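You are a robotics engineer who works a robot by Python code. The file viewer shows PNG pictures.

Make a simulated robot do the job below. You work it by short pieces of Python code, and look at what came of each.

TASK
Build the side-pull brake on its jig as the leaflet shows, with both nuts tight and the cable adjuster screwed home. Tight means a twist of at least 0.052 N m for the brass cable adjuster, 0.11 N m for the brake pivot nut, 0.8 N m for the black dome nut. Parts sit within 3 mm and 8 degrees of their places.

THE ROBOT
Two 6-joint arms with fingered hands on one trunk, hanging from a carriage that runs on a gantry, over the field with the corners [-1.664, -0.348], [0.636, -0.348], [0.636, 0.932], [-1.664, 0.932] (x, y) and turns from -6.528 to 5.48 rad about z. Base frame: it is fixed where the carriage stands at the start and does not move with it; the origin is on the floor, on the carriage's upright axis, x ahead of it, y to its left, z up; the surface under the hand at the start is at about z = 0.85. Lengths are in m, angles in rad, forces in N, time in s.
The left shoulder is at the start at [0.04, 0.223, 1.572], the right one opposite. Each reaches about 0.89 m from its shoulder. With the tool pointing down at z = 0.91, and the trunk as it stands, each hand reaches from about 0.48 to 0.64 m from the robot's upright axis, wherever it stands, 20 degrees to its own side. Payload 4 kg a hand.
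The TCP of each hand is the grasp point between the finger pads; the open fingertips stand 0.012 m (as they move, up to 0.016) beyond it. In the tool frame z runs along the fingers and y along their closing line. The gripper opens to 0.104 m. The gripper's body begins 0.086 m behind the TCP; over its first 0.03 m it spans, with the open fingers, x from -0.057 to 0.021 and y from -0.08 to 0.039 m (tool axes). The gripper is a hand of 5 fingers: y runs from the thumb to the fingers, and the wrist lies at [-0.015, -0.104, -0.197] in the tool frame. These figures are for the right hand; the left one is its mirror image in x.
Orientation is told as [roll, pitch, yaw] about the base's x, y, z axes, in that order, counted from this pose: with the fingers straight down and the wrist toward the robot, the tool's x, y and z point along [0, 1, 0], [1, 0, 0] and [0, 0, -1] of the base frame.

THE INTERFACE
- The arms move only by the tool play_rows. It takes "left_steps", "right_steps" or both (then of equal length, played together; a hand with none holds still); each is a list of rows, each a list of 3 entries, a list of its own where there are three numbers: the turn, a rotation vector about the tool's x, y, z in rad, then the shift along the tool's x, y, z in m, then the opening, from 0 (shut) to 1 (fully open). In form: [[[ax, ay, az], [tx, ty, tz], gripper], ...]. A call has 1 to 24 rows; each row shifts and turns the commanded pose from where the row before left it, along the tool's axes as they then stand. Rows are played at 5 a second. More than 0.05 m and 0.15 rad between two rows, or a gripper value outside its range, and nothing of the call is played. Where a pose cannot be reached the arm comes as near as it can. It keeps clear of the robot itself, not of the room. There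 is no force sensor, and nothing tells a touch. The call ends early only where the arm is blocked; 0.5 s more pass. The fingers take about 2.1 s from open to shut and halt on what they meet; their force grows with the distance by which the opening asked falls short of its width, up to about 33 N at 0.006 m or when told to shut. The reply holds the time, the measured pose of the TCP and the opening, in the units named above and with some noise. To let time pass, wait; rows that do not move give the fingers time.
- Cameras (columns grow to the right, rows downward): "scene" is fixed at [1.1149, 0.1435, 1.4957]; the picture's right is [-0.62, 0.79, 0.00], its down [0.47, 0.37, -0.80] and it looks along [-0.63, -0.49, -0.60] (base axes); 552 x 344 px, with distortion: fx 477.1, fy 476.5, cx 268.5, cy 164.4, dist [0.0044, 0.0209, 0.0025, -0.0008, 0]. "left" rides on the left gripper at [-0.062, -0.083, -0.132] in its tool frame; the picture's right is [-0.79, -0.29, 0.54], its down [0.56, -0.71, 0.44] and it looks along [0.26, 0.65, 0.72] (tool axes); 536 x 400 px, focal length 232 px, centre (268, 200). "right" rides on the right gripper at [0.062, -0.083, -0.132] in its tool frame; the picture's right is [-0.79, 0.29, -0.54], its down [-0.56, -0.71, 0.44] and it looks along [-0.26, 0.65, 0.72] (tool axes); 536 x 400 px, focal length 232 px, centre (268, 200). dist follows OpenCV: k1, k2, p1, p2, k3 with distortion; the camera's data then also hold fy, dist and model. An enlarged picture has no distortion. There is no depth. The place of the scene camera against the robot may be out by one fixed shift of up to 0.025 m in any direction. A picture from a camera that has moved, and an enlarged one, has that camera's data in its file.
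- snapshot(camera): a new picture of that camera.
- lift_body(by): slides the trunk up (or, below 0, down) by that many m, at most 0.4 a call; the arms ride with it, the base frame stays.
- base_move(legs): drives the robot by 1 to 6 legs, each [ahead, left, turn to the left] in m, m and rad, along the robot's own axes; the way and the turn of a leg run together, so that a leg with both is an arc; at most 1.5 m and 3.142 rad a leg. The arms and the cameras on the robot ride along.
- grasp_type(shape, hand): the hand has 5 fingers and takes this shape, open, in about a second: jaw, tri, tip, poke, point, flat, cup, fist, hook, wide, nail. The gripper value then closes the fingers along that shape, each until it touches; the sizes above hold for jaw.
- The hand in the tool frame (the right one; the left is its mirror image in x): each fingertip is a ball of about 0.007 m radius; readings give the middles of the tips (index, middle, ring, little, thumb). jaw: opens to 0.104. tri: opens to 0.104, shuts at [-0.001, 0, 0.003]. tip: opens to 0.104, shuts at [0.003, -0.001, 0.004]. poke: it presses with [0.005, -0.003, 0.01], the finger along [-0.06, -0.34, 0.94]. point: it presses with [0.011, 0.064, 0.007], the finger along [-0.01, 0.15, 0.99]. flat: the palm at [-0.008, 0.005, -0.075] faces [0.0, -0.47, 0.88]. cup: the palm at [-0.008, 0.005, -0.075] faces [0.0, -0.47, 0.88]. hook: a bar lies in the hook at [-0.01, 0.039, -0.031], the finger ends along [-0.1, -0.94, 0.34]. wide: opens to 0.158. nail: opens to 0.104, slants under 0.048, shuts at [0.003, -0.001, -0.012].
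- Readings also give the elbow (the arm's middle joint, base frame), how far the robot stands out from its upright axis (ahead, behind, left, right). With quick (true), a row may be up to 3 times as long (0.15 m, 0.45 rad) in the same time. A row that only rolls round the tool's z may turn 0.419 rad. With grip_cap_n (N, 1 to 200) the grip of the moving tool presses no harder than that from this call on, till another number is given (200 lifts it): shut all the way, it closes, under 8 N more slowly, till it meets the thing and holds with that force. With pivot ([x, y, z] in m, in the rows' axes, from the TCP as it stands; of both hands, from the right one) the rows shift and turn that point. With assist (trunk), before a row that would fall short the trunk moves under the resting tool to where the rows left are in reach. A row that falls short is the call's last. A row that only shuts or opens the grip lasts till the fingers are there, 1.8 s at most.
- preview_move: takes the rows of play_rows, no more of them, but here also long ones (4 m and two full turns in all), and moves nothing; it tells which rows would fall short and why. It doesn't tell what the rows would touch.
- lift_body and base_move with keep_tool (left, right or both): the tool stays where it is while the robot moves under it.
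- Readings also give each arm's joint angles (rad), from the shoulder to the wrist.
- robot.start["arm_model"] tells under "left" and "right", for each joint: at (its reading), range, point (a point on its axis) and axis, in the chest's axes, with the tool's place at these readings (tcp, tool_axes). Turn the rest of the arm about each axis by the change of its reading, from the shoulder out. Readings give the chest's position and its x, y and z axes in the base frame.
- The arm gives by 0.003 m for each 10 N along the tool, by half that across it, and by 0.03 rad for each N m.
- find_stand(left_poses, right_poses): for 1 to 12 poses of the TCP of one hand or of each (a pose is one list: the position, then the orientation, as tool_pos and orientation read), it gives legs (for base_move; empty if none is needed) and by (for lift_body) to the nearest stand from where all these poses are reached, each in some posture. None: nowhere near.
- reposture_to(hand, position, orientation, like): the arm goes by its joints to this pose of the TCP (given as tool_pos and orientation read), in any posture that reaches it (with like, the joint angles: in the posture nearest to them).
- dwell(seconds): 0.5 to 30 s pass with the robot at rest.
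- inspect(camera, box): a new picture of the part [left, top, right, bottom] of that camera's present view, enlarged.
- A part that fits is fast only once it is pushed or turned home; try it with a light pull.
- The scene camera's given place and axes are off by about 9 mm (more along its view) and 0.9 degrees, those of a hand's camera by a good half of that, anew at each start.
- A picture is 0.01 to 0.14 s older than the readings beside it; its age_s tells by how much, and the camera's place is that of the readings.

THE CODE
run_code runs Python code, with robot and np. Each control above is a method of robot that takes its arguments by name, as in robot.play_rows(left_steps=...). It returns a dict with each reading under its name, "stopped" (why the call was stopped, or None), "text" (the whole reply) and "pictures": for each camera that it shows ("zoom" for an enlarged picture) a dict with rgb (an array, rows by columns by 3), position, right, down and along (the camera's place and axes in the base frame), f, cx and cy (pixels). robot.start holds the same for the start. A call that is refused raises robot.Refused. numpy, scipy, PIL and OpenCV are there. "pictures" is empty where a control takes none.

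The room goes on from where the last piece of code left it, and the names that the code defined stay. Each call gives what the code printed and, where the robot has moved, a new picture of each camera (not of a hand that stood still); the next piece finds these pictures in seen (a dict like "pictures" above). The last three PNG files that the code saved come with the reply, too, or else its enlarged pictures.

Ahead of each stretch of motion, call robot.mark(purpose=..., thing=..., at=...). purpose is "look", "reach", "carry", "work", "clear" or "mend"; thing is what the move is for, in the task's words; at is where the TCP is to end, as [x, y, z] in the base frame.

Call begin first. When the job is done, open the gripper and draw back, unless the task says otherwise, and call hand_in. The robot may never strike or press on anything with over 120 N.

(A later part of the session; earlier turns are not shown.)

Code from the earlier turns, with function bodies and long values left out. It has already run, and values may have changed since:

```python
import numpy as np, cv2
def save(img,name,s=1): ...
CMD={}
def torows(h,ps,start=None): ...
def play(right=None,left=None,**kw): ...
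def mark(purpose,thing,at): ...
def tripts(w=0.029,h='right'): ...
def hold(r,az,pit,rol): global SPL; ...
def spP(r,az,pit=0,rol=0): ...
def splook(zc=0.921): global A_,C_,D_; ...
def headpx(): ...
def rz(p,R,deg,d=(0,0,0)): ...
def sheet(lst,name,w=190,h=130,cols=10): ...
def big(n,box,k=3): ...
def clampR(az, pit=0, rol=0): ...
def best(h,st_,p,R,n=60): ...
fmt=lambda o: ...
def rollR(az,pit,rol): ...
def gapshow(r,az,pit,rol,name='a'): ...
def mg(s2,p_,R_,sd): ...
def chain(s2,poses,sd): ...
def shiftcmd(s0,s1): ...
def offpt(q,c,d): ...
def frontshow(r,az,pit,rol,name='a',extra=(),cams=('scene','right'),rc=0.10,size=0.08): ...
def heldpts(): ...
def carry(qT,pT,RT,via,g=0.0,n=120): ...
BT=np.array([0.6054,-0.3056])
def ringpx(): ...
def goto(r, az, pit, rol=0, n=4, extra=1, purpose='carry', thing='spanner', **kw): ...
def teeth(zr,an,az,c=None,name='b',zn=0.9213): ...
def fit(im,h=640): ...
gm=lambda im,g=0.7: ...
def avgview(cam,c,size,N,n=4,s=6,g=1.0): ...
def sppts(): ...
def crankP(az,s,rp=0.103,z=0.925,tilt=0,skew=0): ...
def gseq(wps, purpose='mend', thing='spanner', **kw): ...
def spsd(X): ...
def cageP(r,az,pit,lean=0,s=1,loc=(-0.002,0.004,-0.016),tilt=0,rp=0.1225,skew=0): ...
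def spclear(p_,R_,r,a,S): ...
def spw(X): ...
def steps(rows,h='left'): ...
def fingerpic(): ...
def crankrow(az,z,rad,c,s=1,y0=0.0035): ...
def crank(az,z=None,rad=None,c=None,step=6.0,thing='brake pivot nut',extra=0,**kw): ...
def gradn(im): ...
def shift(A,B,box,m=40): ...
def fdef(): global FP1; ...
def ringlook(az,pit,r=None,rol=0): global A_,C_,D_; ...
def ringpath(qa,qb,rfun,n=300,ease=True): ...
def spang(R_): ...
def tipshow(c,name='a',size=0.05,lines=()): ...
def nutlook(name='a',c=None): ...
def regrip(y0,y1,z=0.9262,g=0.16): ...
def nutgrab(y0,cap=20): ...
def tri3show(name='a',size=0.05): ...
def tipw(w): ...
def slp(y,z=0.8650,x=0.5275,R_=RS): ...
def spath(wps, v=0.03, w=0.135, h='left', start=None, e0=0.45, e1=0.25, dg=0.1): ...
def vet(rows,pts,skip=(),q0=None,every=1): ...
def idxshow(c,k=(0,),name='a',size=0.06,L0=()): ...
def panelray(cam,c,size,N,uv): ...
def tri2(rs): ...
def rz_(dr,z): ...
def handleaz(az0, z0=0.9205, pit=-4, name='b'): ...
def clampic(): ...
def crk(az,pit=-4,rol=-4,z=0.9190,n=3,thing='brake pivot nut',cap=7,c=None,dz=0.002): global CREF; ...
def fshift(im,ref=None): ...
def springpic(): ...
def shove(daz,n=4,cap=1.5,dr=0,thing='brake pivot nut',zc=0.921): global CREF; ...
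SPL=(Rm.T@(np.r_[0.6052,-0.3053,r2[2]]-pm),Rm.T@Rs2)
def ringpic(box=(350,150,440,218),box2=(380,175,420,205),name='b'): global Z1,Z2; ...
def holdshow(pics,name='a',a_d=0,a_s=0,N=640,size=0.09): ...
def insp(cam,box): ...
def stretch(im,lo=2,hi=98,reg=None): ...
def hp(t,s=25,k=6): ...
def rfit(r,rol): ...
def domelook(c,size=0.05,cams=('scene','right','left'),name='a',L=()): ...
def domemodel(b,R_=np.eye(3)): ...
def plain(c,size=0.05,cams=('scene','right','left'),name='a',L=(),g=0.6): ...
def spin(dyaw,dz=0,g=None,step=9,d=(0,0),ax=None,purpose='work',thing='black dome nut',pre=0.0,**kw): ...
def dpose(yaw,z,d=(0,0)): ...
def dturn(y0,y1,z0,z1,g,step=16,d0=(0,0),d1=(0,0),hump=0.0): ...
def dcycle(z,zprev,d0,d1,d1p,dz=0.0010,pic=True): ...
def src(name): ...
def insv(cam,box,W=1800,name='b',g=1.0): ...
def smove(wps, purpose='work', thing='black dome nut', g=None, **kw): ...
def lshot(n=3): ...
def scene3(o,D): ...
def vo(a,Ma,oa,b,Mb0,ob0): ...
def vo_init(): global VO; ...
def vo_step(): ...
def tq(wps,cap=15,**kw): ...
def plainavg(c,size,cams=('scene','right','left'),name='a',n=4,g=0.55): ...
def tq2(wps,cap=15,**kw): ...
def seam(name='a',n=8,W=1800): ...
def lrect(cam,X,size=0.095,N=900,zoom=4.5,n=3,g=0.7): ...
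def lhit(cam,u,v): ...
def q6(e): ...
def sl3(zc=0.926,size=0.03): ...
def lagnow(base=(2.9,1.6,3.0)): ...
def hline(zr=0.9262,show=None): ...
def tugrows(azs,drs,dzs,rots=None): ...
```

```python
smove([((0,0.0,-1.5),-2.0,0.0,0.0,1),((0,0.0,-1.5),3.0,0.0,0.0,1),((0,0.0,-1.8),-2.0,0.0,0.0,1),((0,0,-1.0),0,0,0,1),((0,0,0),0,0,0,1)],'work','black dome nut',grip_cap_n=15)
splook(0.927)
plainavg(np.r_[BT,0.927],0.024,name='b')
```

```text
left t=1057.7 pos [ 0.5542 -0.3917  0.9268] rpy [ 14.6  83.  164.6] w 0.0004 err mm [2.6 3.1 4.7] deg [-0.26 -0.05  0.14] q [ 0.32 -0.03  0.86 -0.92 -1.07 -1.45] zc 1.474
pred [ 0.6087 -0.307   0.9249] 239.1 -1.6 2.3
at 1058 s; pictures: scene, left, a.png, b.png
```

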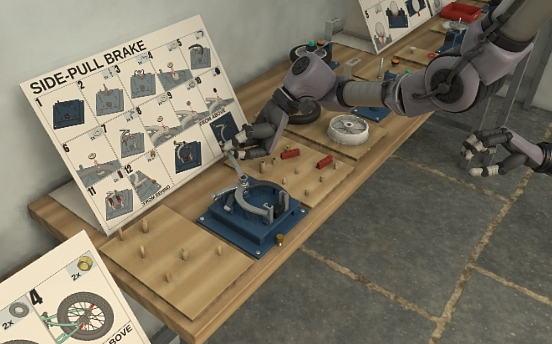

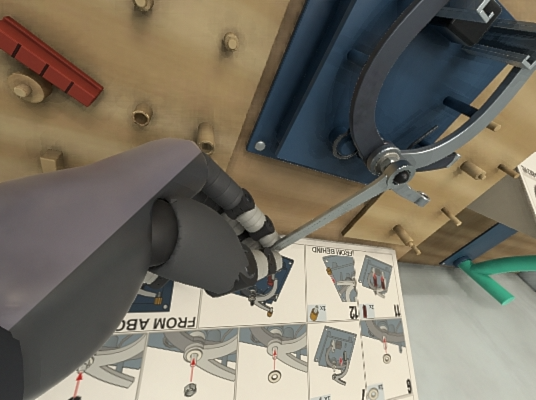

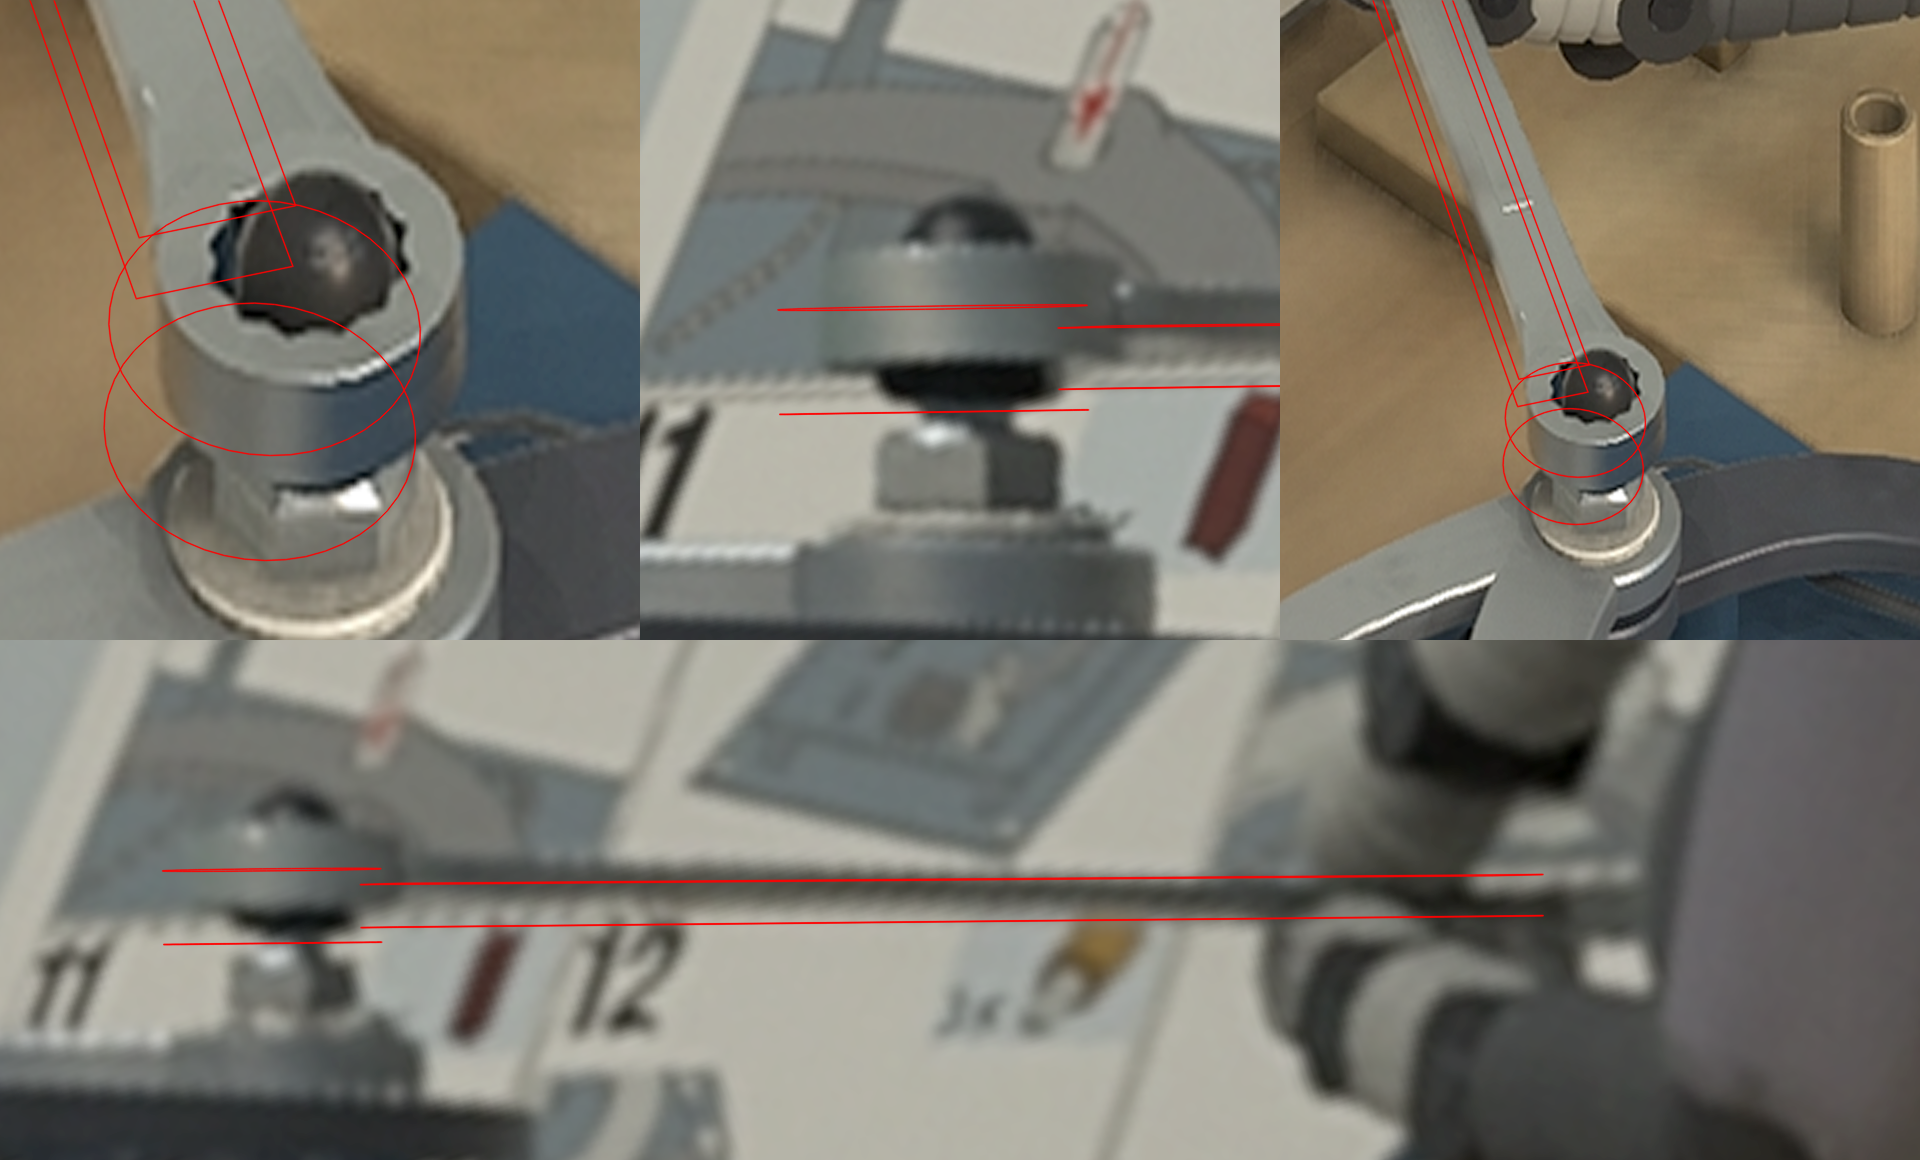

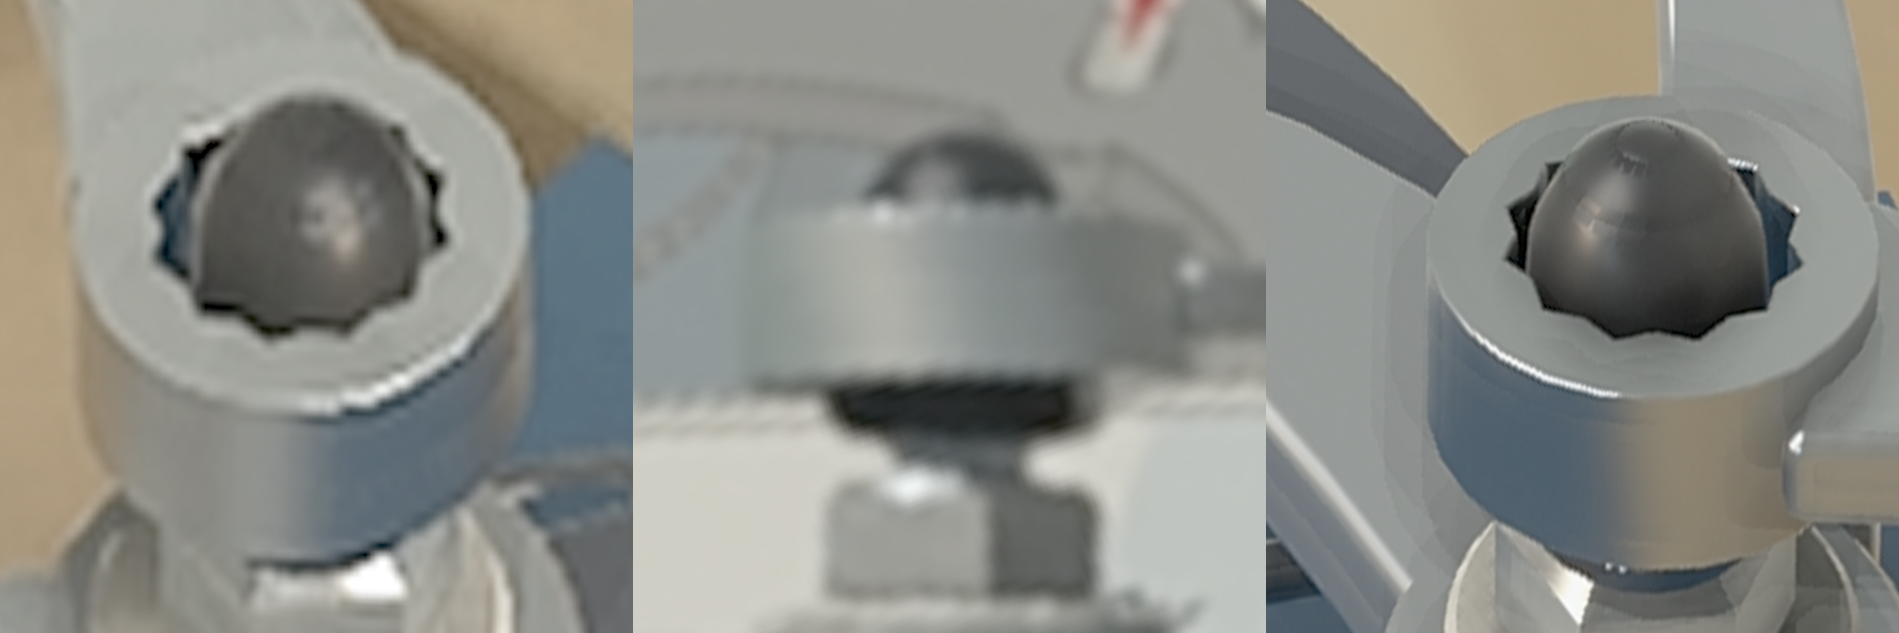

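```python
import linecache
ks=sorted([k for k in linecache.cache if k.startswith('code')],key=lambda k:int(k[4:]) if k[4:].isdigit() else 0)
print(ks[-3:])
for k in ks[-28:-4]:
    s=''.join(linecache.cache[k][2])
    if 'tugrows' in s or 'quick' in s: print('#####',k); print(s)
im=hline(0.9294); save(im,'a')
```

```text
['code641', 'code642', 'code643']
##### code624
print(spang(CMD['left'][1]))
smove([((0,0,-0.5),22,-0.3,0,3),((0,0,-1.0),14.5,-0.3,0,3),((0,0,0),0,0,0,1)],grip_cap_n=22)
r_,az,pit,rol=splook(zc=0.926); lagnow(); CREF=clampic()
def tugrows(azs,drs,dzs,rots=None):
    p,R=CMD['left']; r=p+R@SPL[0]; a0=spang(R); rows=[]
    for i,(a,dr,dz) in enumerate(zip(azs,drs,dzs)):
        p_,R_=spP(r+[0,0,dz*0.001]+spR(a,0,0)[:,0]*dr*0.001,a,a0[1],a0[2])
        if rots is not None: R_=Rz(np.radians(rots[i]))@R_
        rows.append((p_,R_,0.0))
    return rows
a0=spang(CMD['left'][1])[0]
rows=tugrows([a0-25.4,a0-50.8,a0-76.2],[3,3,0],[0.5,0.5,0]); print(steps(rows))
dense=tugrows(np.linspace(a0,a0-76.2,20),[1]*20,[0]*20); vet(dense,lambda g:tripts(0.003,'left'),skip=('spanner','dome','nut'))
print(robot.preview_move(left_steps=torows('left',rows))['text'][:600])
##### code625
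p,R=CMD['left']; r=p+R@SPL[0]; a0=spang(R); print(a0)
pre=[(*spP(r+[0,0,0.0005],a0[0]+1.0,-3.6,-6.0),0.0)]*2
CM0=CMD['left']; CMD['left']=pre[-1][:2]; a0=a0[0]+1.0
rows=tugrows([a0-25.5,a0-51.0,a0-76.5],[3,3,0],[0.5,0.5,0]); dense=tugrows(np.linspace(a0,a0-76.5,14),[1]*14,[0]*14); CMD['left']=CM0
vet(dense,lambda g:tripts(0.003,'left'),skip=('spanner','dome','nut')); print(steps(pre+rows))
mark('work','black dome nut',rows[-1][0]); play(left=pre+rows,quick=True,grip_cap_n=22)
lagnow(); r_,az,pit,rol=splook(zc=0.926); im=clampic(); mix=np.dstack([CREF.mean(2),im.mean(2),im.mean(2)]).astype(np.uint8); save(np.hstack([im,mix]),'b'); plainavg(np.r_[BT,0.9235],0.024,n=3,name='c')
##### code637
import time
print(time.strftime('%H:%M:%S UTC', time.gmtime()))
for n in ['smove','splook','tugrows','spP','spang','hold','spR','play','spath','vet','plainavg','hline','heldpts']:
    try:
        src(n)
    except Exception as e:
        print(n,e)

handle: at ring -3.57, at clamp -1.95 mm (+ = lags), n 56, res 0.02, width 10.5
at 1058 s; pictures: a.png
```

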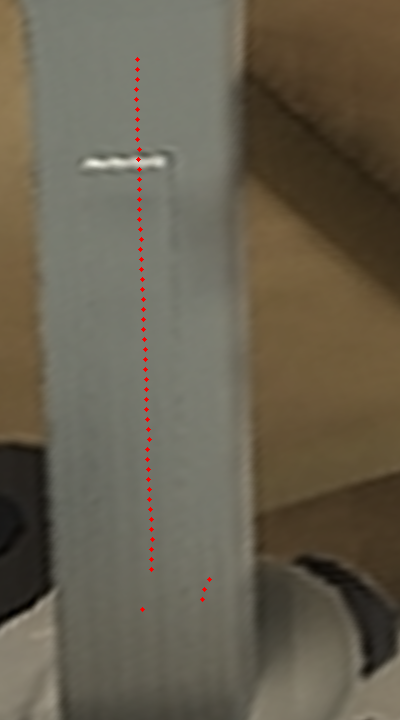

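```python
SPLold=SPL
hold([0.6052,-0.3060,0.9278],240.0,0.3,-0.5)
p,R=CMD['left']; r=p+R@SPL[0]; print(r,spang(R),SPL[0],SPLold[0])
for pit_,rol_ in [(-1.7,-8.0),(-2.0,-6.0),(-2.5,-4.0)]:
    CM0=CMD['left']; CMD['left']=spP(r+[0,0,-0.0015],250,pit_,rol_)
    dense=tugrows(np.linspace(250,176,13),[2]*13,[0]*13,np.linspace(-9,12,13)); d2=tugrows([176,176],[0,0],[0,0],[6,1])
    CMD['left']=CM0; print(pit_,rol_); vet(dense+d2,lambda g:tripts(0.003,'left'),skip=('spanner','dome','nut'))
src('lagnow'); src('clampic'); src('clear')
```

```text
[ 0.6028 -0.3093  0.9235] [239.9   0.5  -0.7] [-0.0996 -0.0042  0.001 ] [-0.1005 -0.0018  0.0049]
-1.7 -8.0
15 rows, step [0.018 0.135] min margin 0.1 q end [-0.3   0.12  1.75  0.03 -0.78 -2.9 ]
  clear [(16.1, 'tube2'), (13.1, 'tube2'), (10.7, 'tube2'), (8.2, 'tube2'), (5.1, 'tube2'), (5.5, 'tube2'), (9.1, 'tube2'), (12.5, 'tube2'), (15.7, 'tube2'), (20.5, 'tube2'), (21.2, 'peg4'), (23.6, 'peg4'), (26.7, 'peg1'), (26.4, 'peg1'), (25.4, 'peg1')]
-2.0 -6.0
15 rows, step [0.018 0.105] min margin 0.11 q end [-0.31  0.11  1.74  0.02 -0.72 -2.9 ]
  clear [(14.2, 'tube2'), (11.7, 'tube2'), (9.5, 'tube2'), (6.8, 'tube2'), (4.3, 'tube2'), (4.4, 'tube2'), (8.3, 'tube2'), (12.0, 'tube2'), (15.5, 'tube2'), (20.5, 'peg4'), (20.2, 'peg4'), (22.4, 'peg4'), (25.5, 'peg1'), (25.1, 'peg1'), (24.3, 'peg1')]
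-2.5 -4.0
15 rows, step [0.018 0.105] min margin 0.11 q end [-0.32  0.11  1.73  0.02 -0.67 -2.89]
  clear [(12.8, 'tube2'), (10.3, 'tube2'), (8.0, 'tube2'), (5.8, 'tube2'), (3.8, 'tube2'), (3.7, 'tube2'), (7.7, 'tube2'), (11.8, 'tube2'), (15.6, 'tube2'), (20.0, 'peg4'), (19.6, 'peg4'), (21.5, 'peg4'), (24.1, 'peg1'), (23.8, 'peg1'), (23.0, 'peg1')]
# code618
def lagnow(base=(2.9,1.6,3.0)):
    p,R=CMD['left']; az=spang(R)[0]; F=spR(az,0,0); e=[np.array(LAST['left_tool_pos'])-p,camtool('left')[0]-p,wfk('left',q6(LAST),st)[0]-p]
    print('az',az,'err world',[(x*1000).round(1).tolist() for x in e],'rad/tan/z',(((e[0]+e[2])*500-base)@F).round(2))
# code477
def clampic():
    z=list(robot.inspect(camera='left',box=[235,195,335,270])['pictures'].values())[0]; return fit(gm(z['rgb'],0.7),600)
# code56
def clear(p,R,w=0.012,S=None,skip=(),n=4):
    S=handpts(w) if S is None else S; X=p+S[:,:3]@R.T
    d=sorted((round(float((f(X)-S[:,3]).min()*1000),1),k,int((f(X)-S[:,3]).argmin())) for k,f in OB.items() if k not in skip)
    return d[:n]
at 1058 s; pictures: none, as the robot has not moved
```

```python
smove([((0,0,-1.2),4.0,-1.2,-2.5,2),((0,0,-0.8),6.0,-1.2,-4.5,3),((0,0,0),0,0,0,1)],'work','black dome nut',grip_cap_n=22)
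r_,az,pit,rol=splook(zc=0.926); CREF=clampic(); save(CREF,'b'); plainavg(np.r_[BT,0.9235],0.024,n=3,name='c')
```

```text
left t=1059.1 pos [ 0.5697 -0.399   0.9278] rpy [ 16.2  75.5 176.1] w 0.0004 err mm [2.5 3.4 3.3] deg [-0.07 -0.03  0.18] q [ 0.42  0.01  0.81 -0.73 -1.16 -1.41] zc 1.474
pred [ 0.605  -0.3058  0.9247] 250.0 -2.0 -7.6
at 1059 s; pictures: scene, left, a.png, b.png, c.png
```

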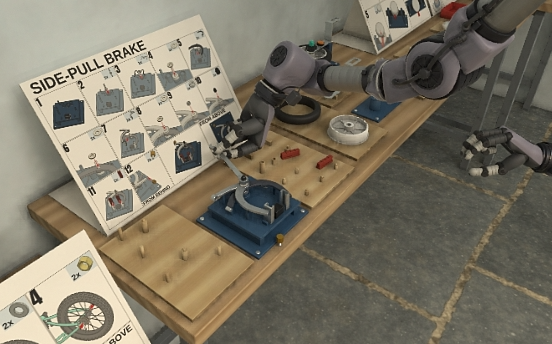

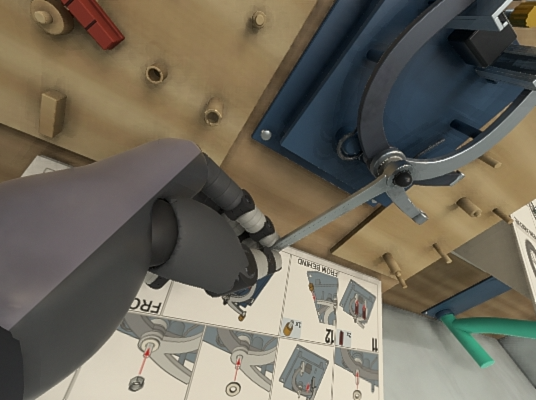

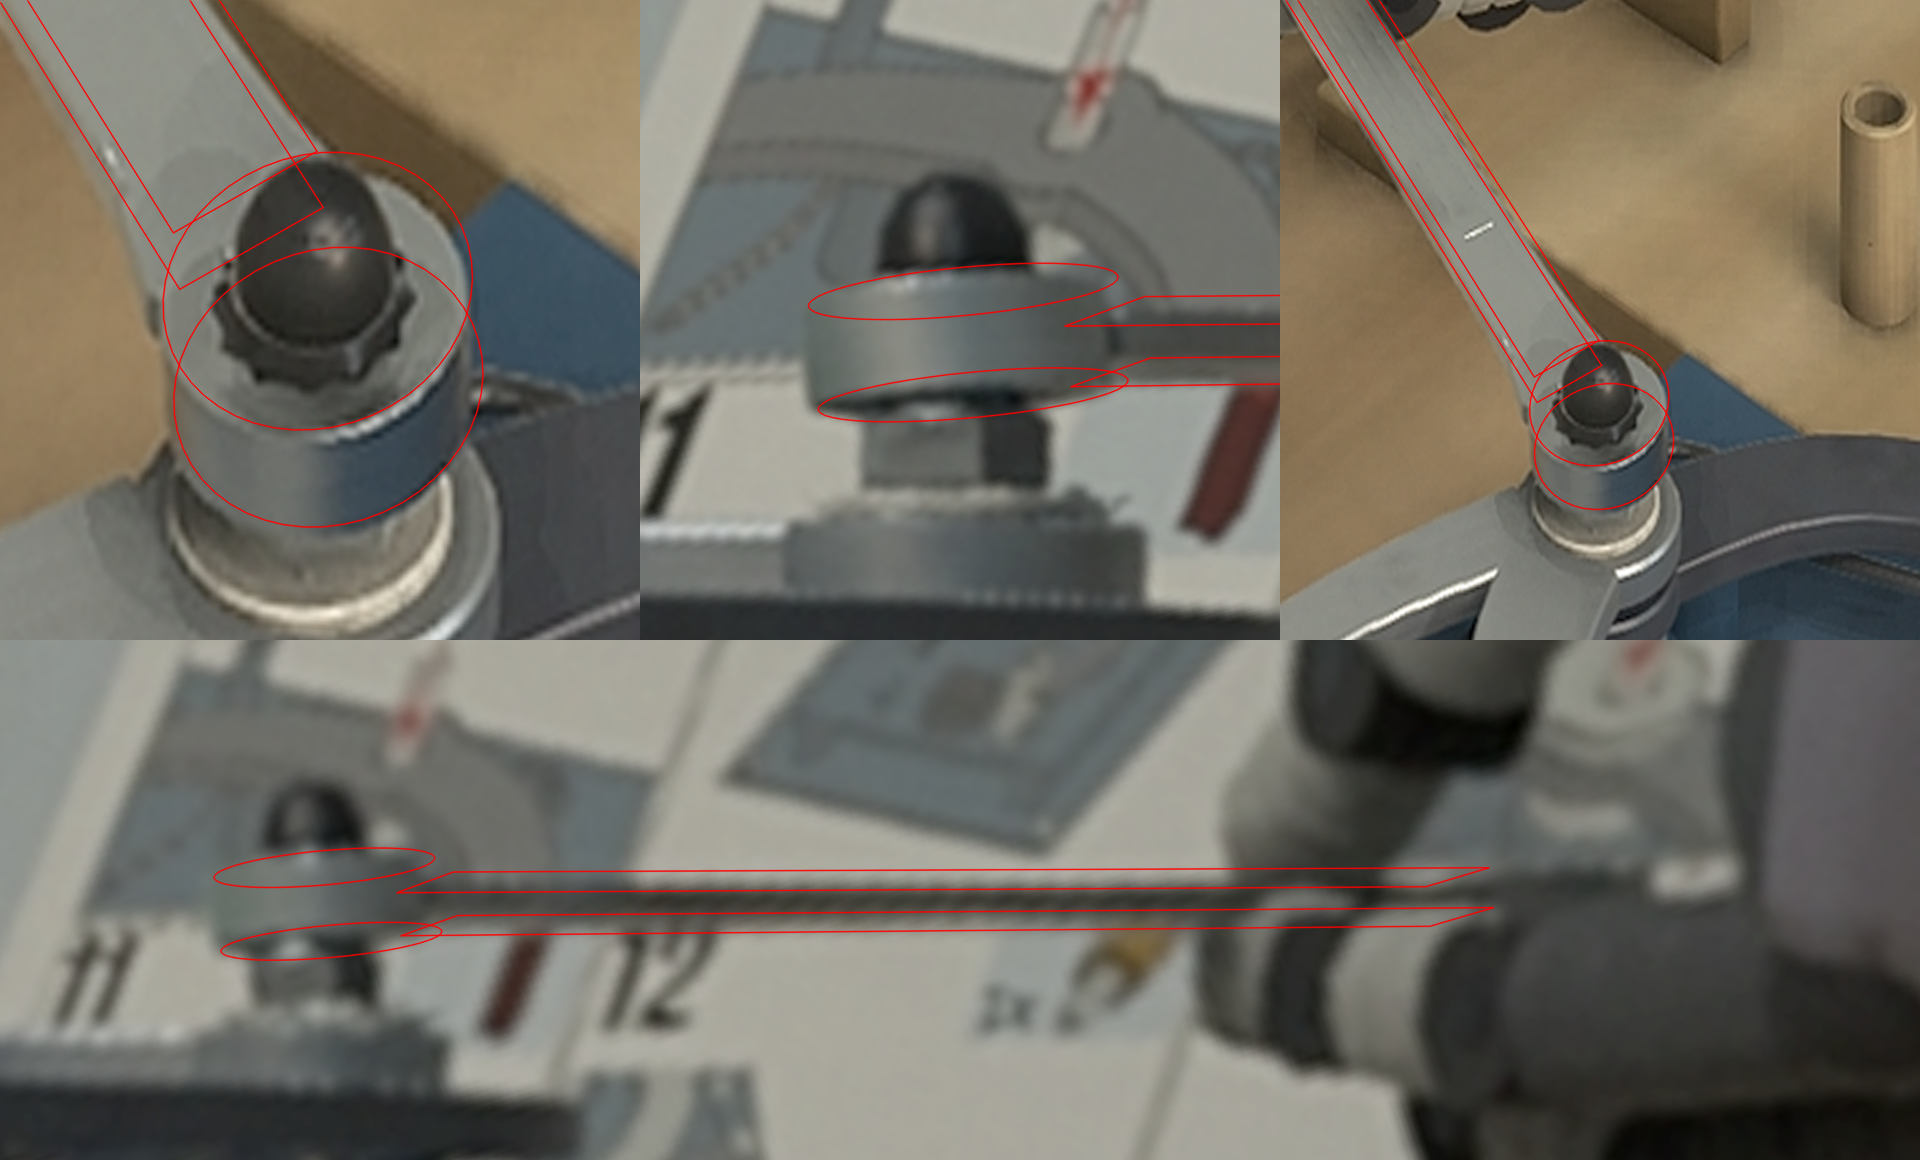

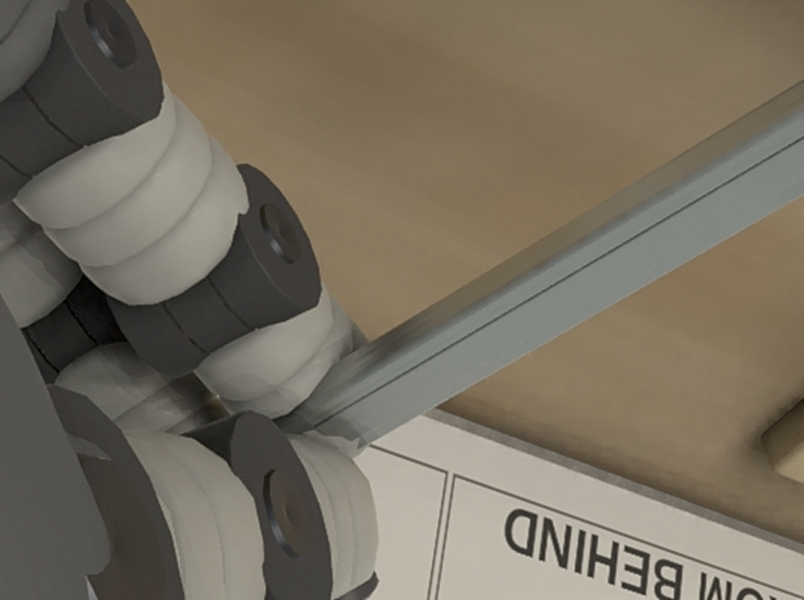

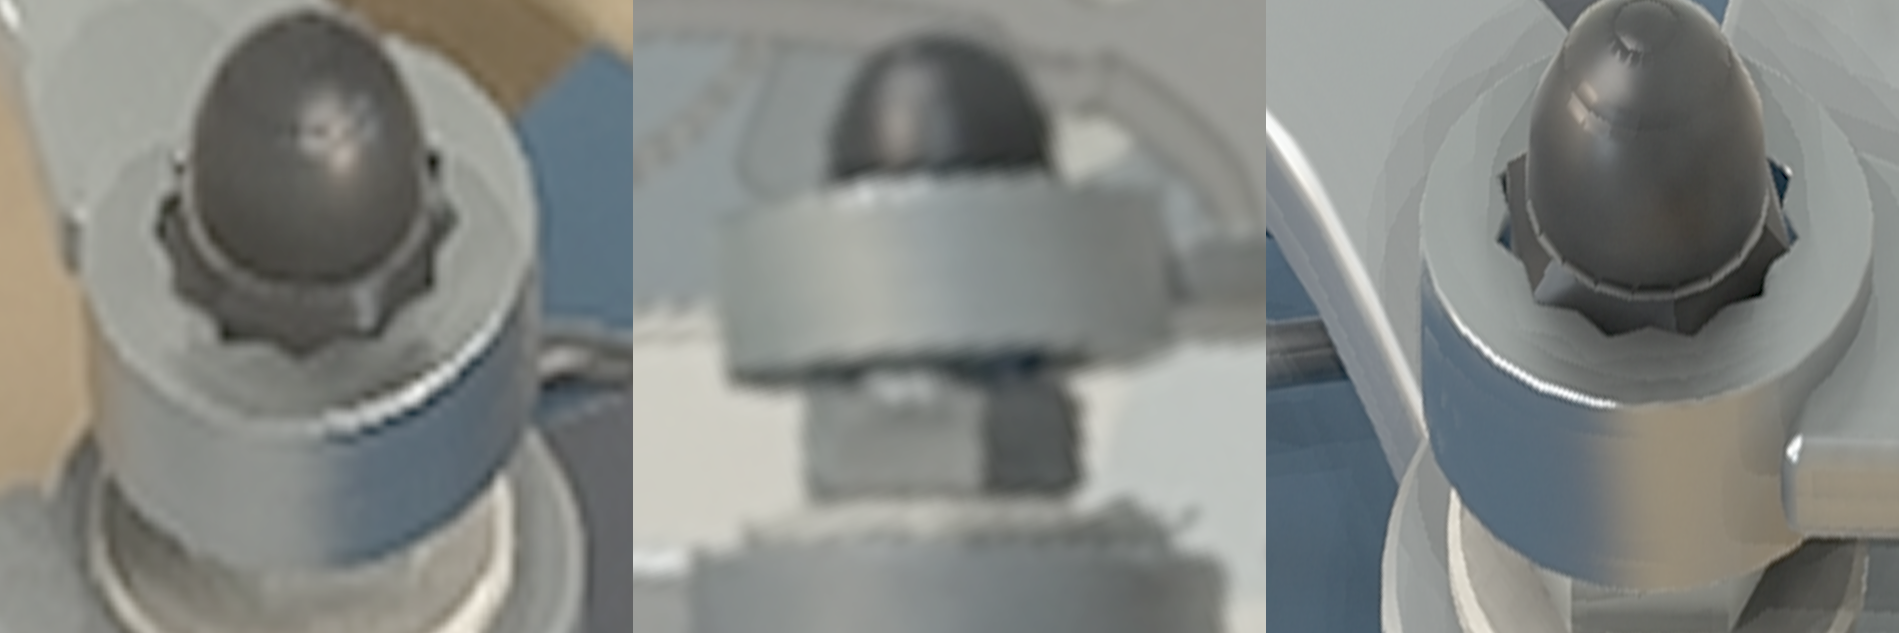

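```python
a0=spang(CMD['left'][1])[0]
rows=tugrows([a0,a0,a0-36.4,a0-72.8,a0-74.0,a0-74.0],[0,0,6.5,1.0,0,0],[0.3,0.5,1.2,0.5,0.3,0.3],[-4,-8,3,14,2.5,2.0]); print(a0,steps(rows))
print(robot.preview_move(left_steps=torows('left',rows))['text'][:300])
assert steps(rows)[1]<0.45
mark('work','black dome nut',rows[-1][0]); play(left=rows,quick=True,grip_cap_n=22)
lagnow(); r_,az,pit,rol=splook(zc=0.926); im=clampic(); mix=np.dstack([CREF.mean(2),im.mean(2),im.mean(2)]).astype(np.uint8); save(np.hstack([im,mix]),'b'); plainavg(np.r_[BT,0.9235],0.024,n=3,name='c')
```

```text
249.9 (np.float64(0.06487535574470245), np.float64(0.4433136300065603))
every row is in reach
left fingertips at the last pose, as now bent (base frame): [[0.512, -0.301, 0.924], [0.496, -0.301, 0.924], [0.482, -0.235, 0.95], [0.467, -0.231, 0.955], [0.506, -0.303, 0.935]]
left t=1060.7 pos [ 0.5068 -0.2977  0.9271] rpy [ 15.6  75.6 103.2] w 0.0004 err mm [3.3 3.2 2.2] deg [-0.17 -0.11 -0.17] q [-0.3   0.12  1.75  0.01 -0.77 -2.88] zc 1.4741
az 177.9 err world [[3.4, 1.6, 2.6], [3.2, 4.7, 1.9], [2.4, 0.3, 2.3]] rad/tan/z [-0.01  0.64 -0.57]
pred [ 0.6063 -0.303   0.9242] 177.7 -1.8 -7.5
at 1061 s; pictures: scene, left, a.png, b.png, c.png
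```

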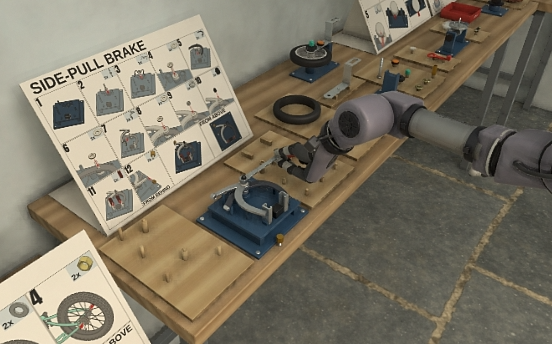

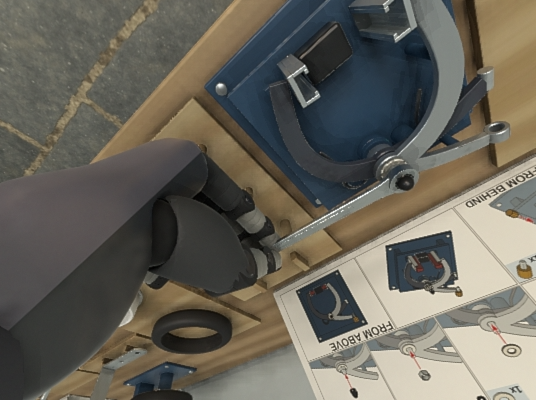

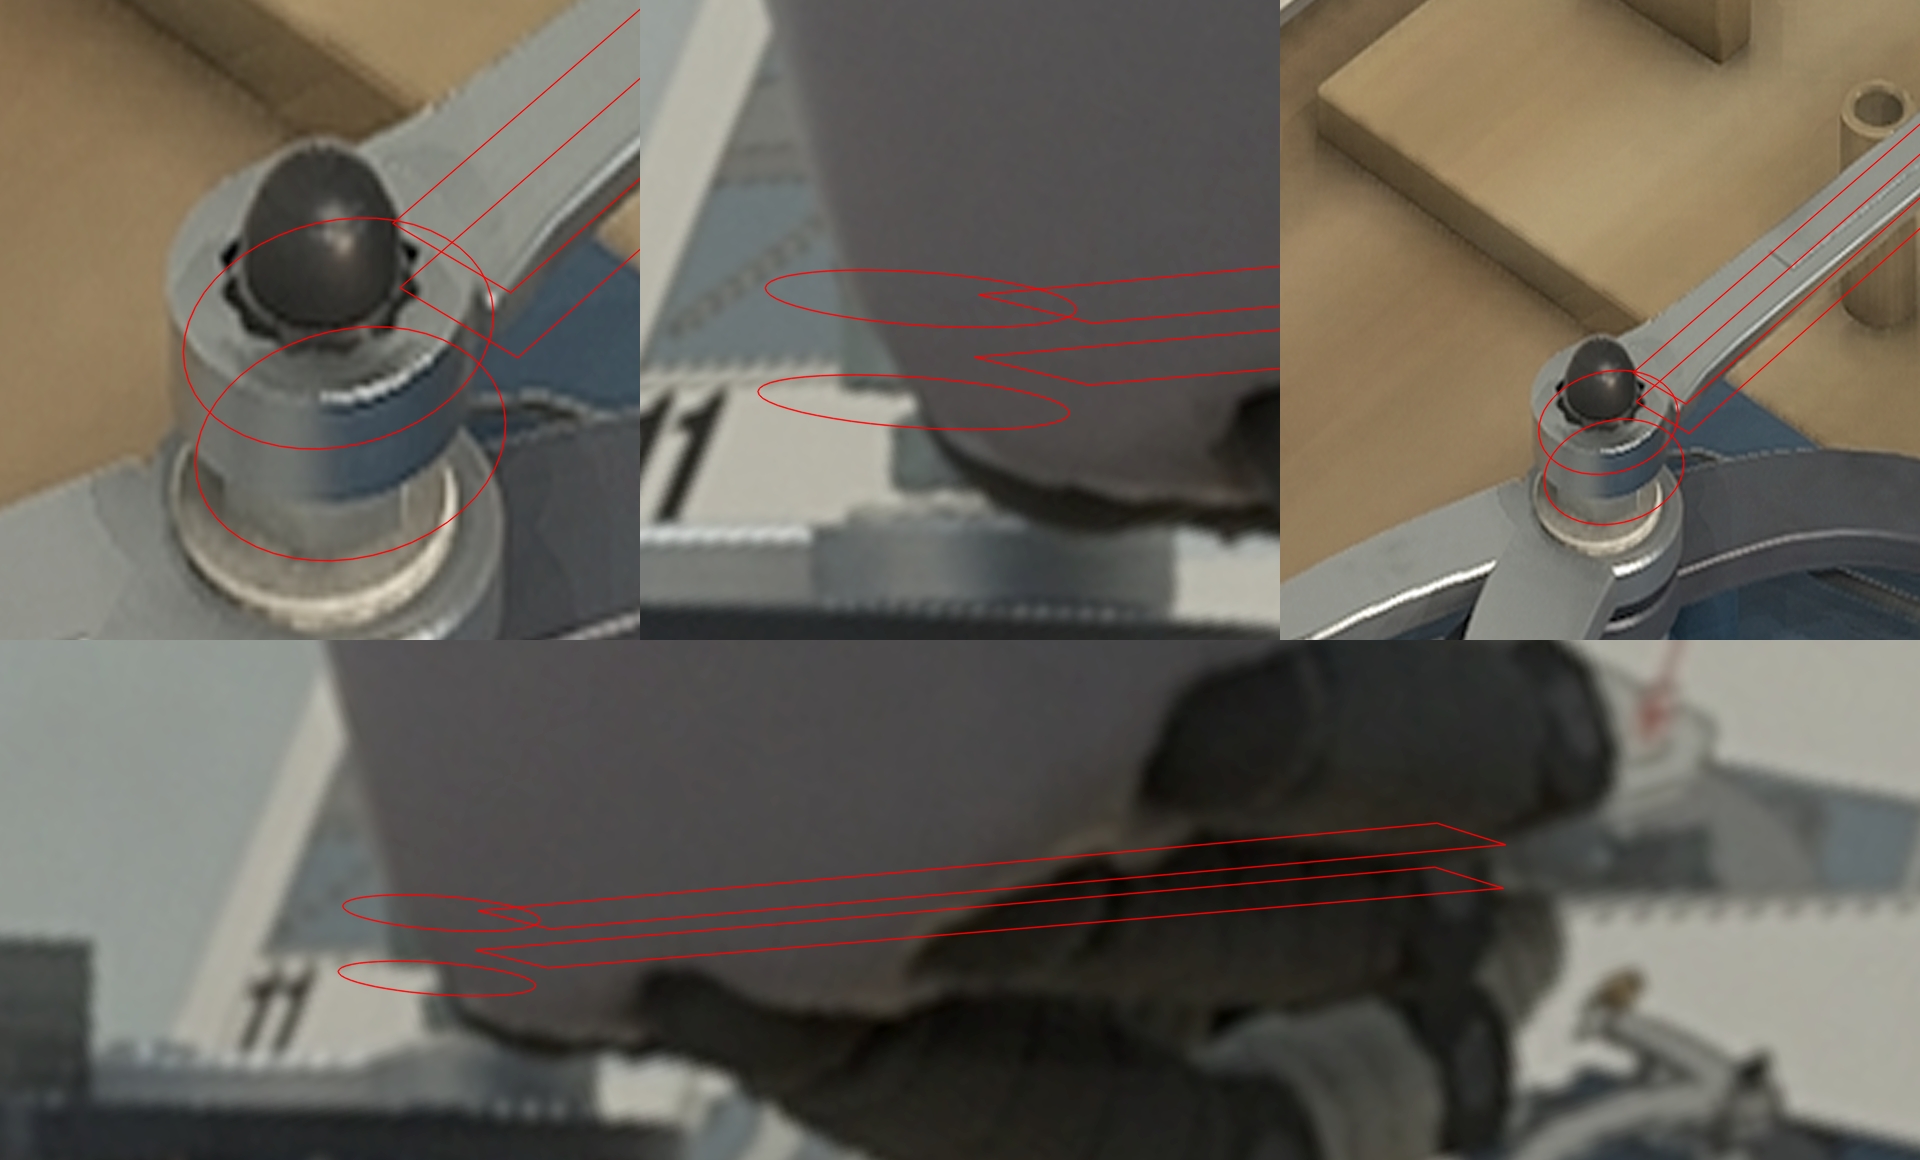

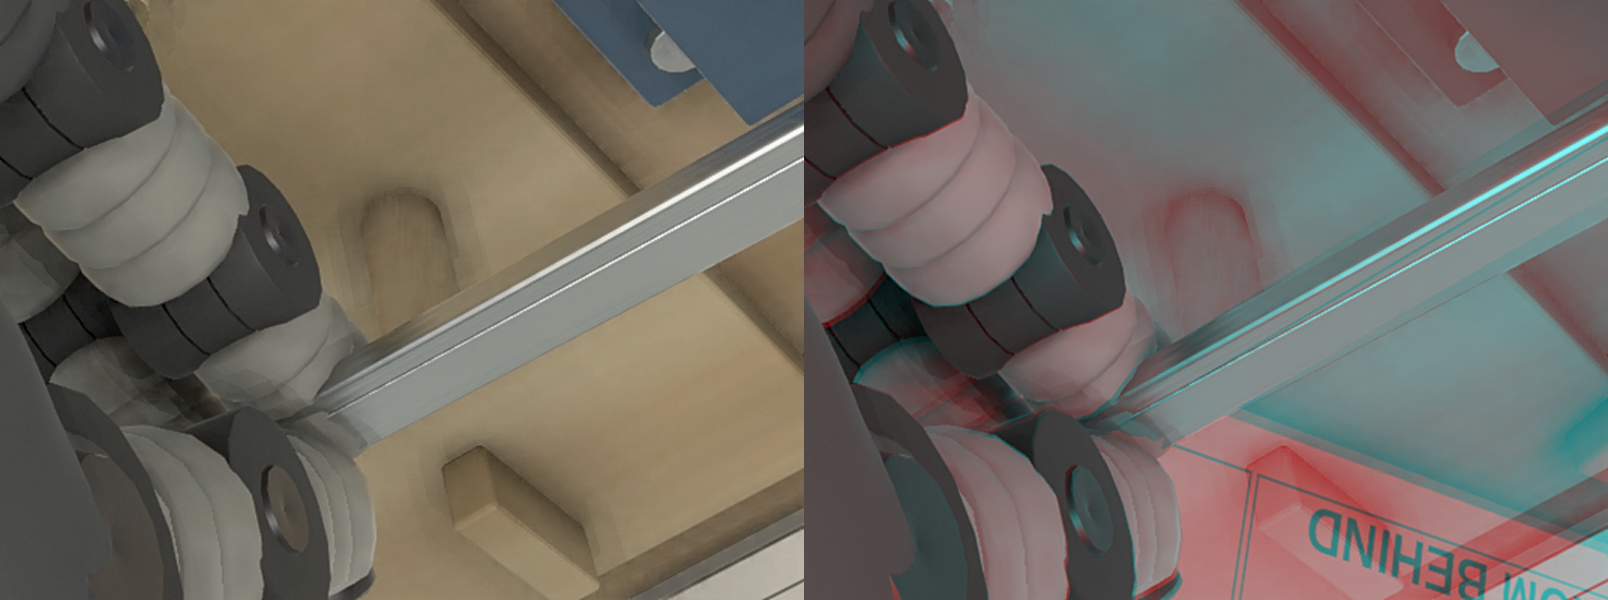

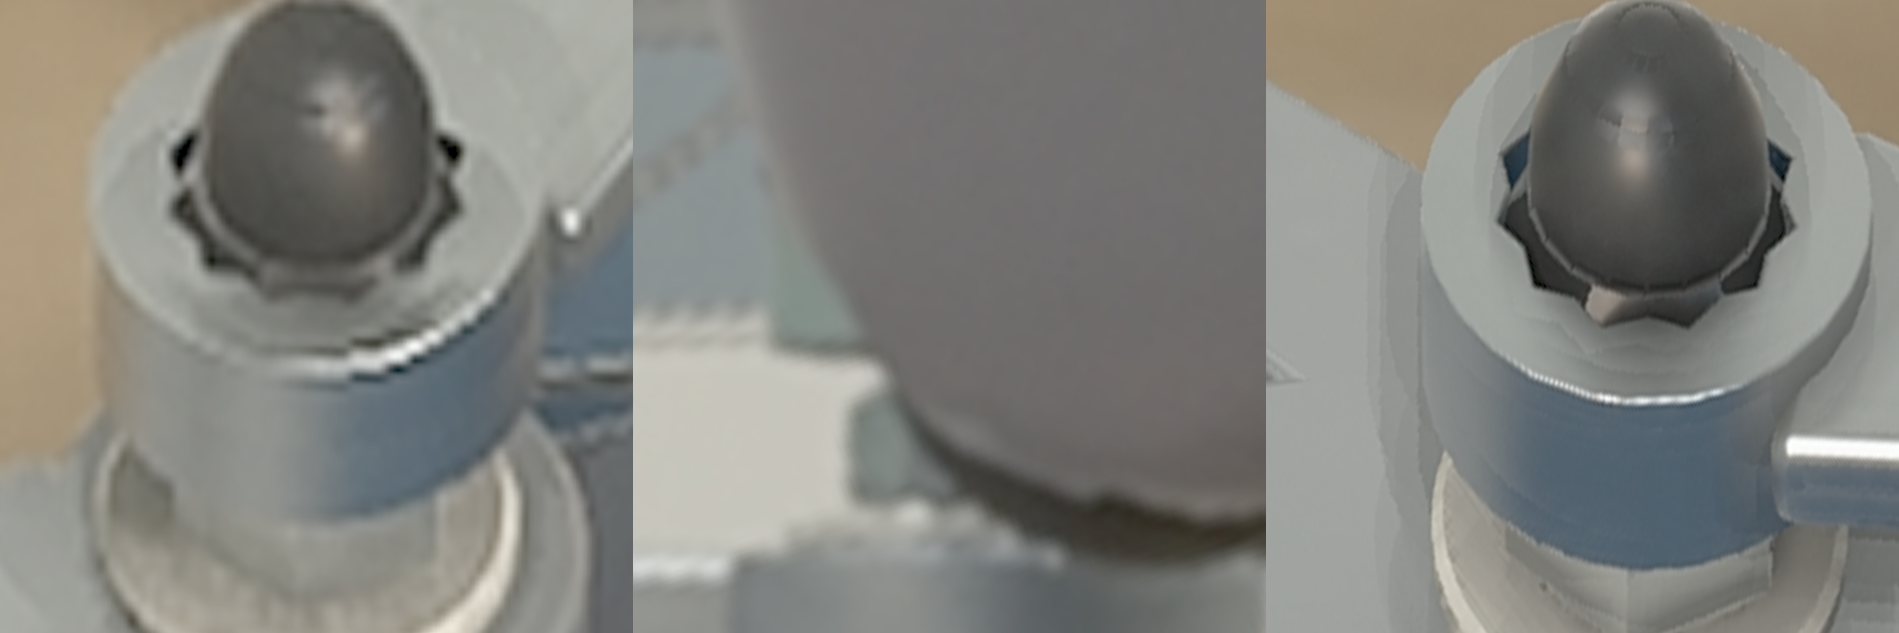

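```python
smove([((0,-0.5,2.5),3,2.2,2,1),((0,-0.5,3.5),1.5,2.0,1.5,1),((0,0,3.5),-1.5,1.6,0.5,1),((0,0,3.5),1.5,1.4,0.5,1),((0,0,3.5),0,1.0,0,1),((0,0,2.5),0,0.0,0,1),((0,0,0),0,0,0,1)],'clear','spanner',grip_cap_n=15)
r_,az,pit,rol=splook(zc=0.932); plainavg(np.r_[BT,0.9235],0.02,name='c',n=5)
```

```text
left t=1062.1 pos [ 0.5081 -0.305   0.931 ] rpy [-23.7  79.7  69.4] w 0.0004 err mm [4.1 4.7 1.5] deg [-0.05  0.12  0.12] q [-0.27  0.02  1.65 -0.34 -0.67 -2.72] zc 1.474
pred [ 0.6072 -0.3021  0.9422] 182.5 6.2 -3.1
at 1063 s; pictures: scene, left, a.png, c.png
```

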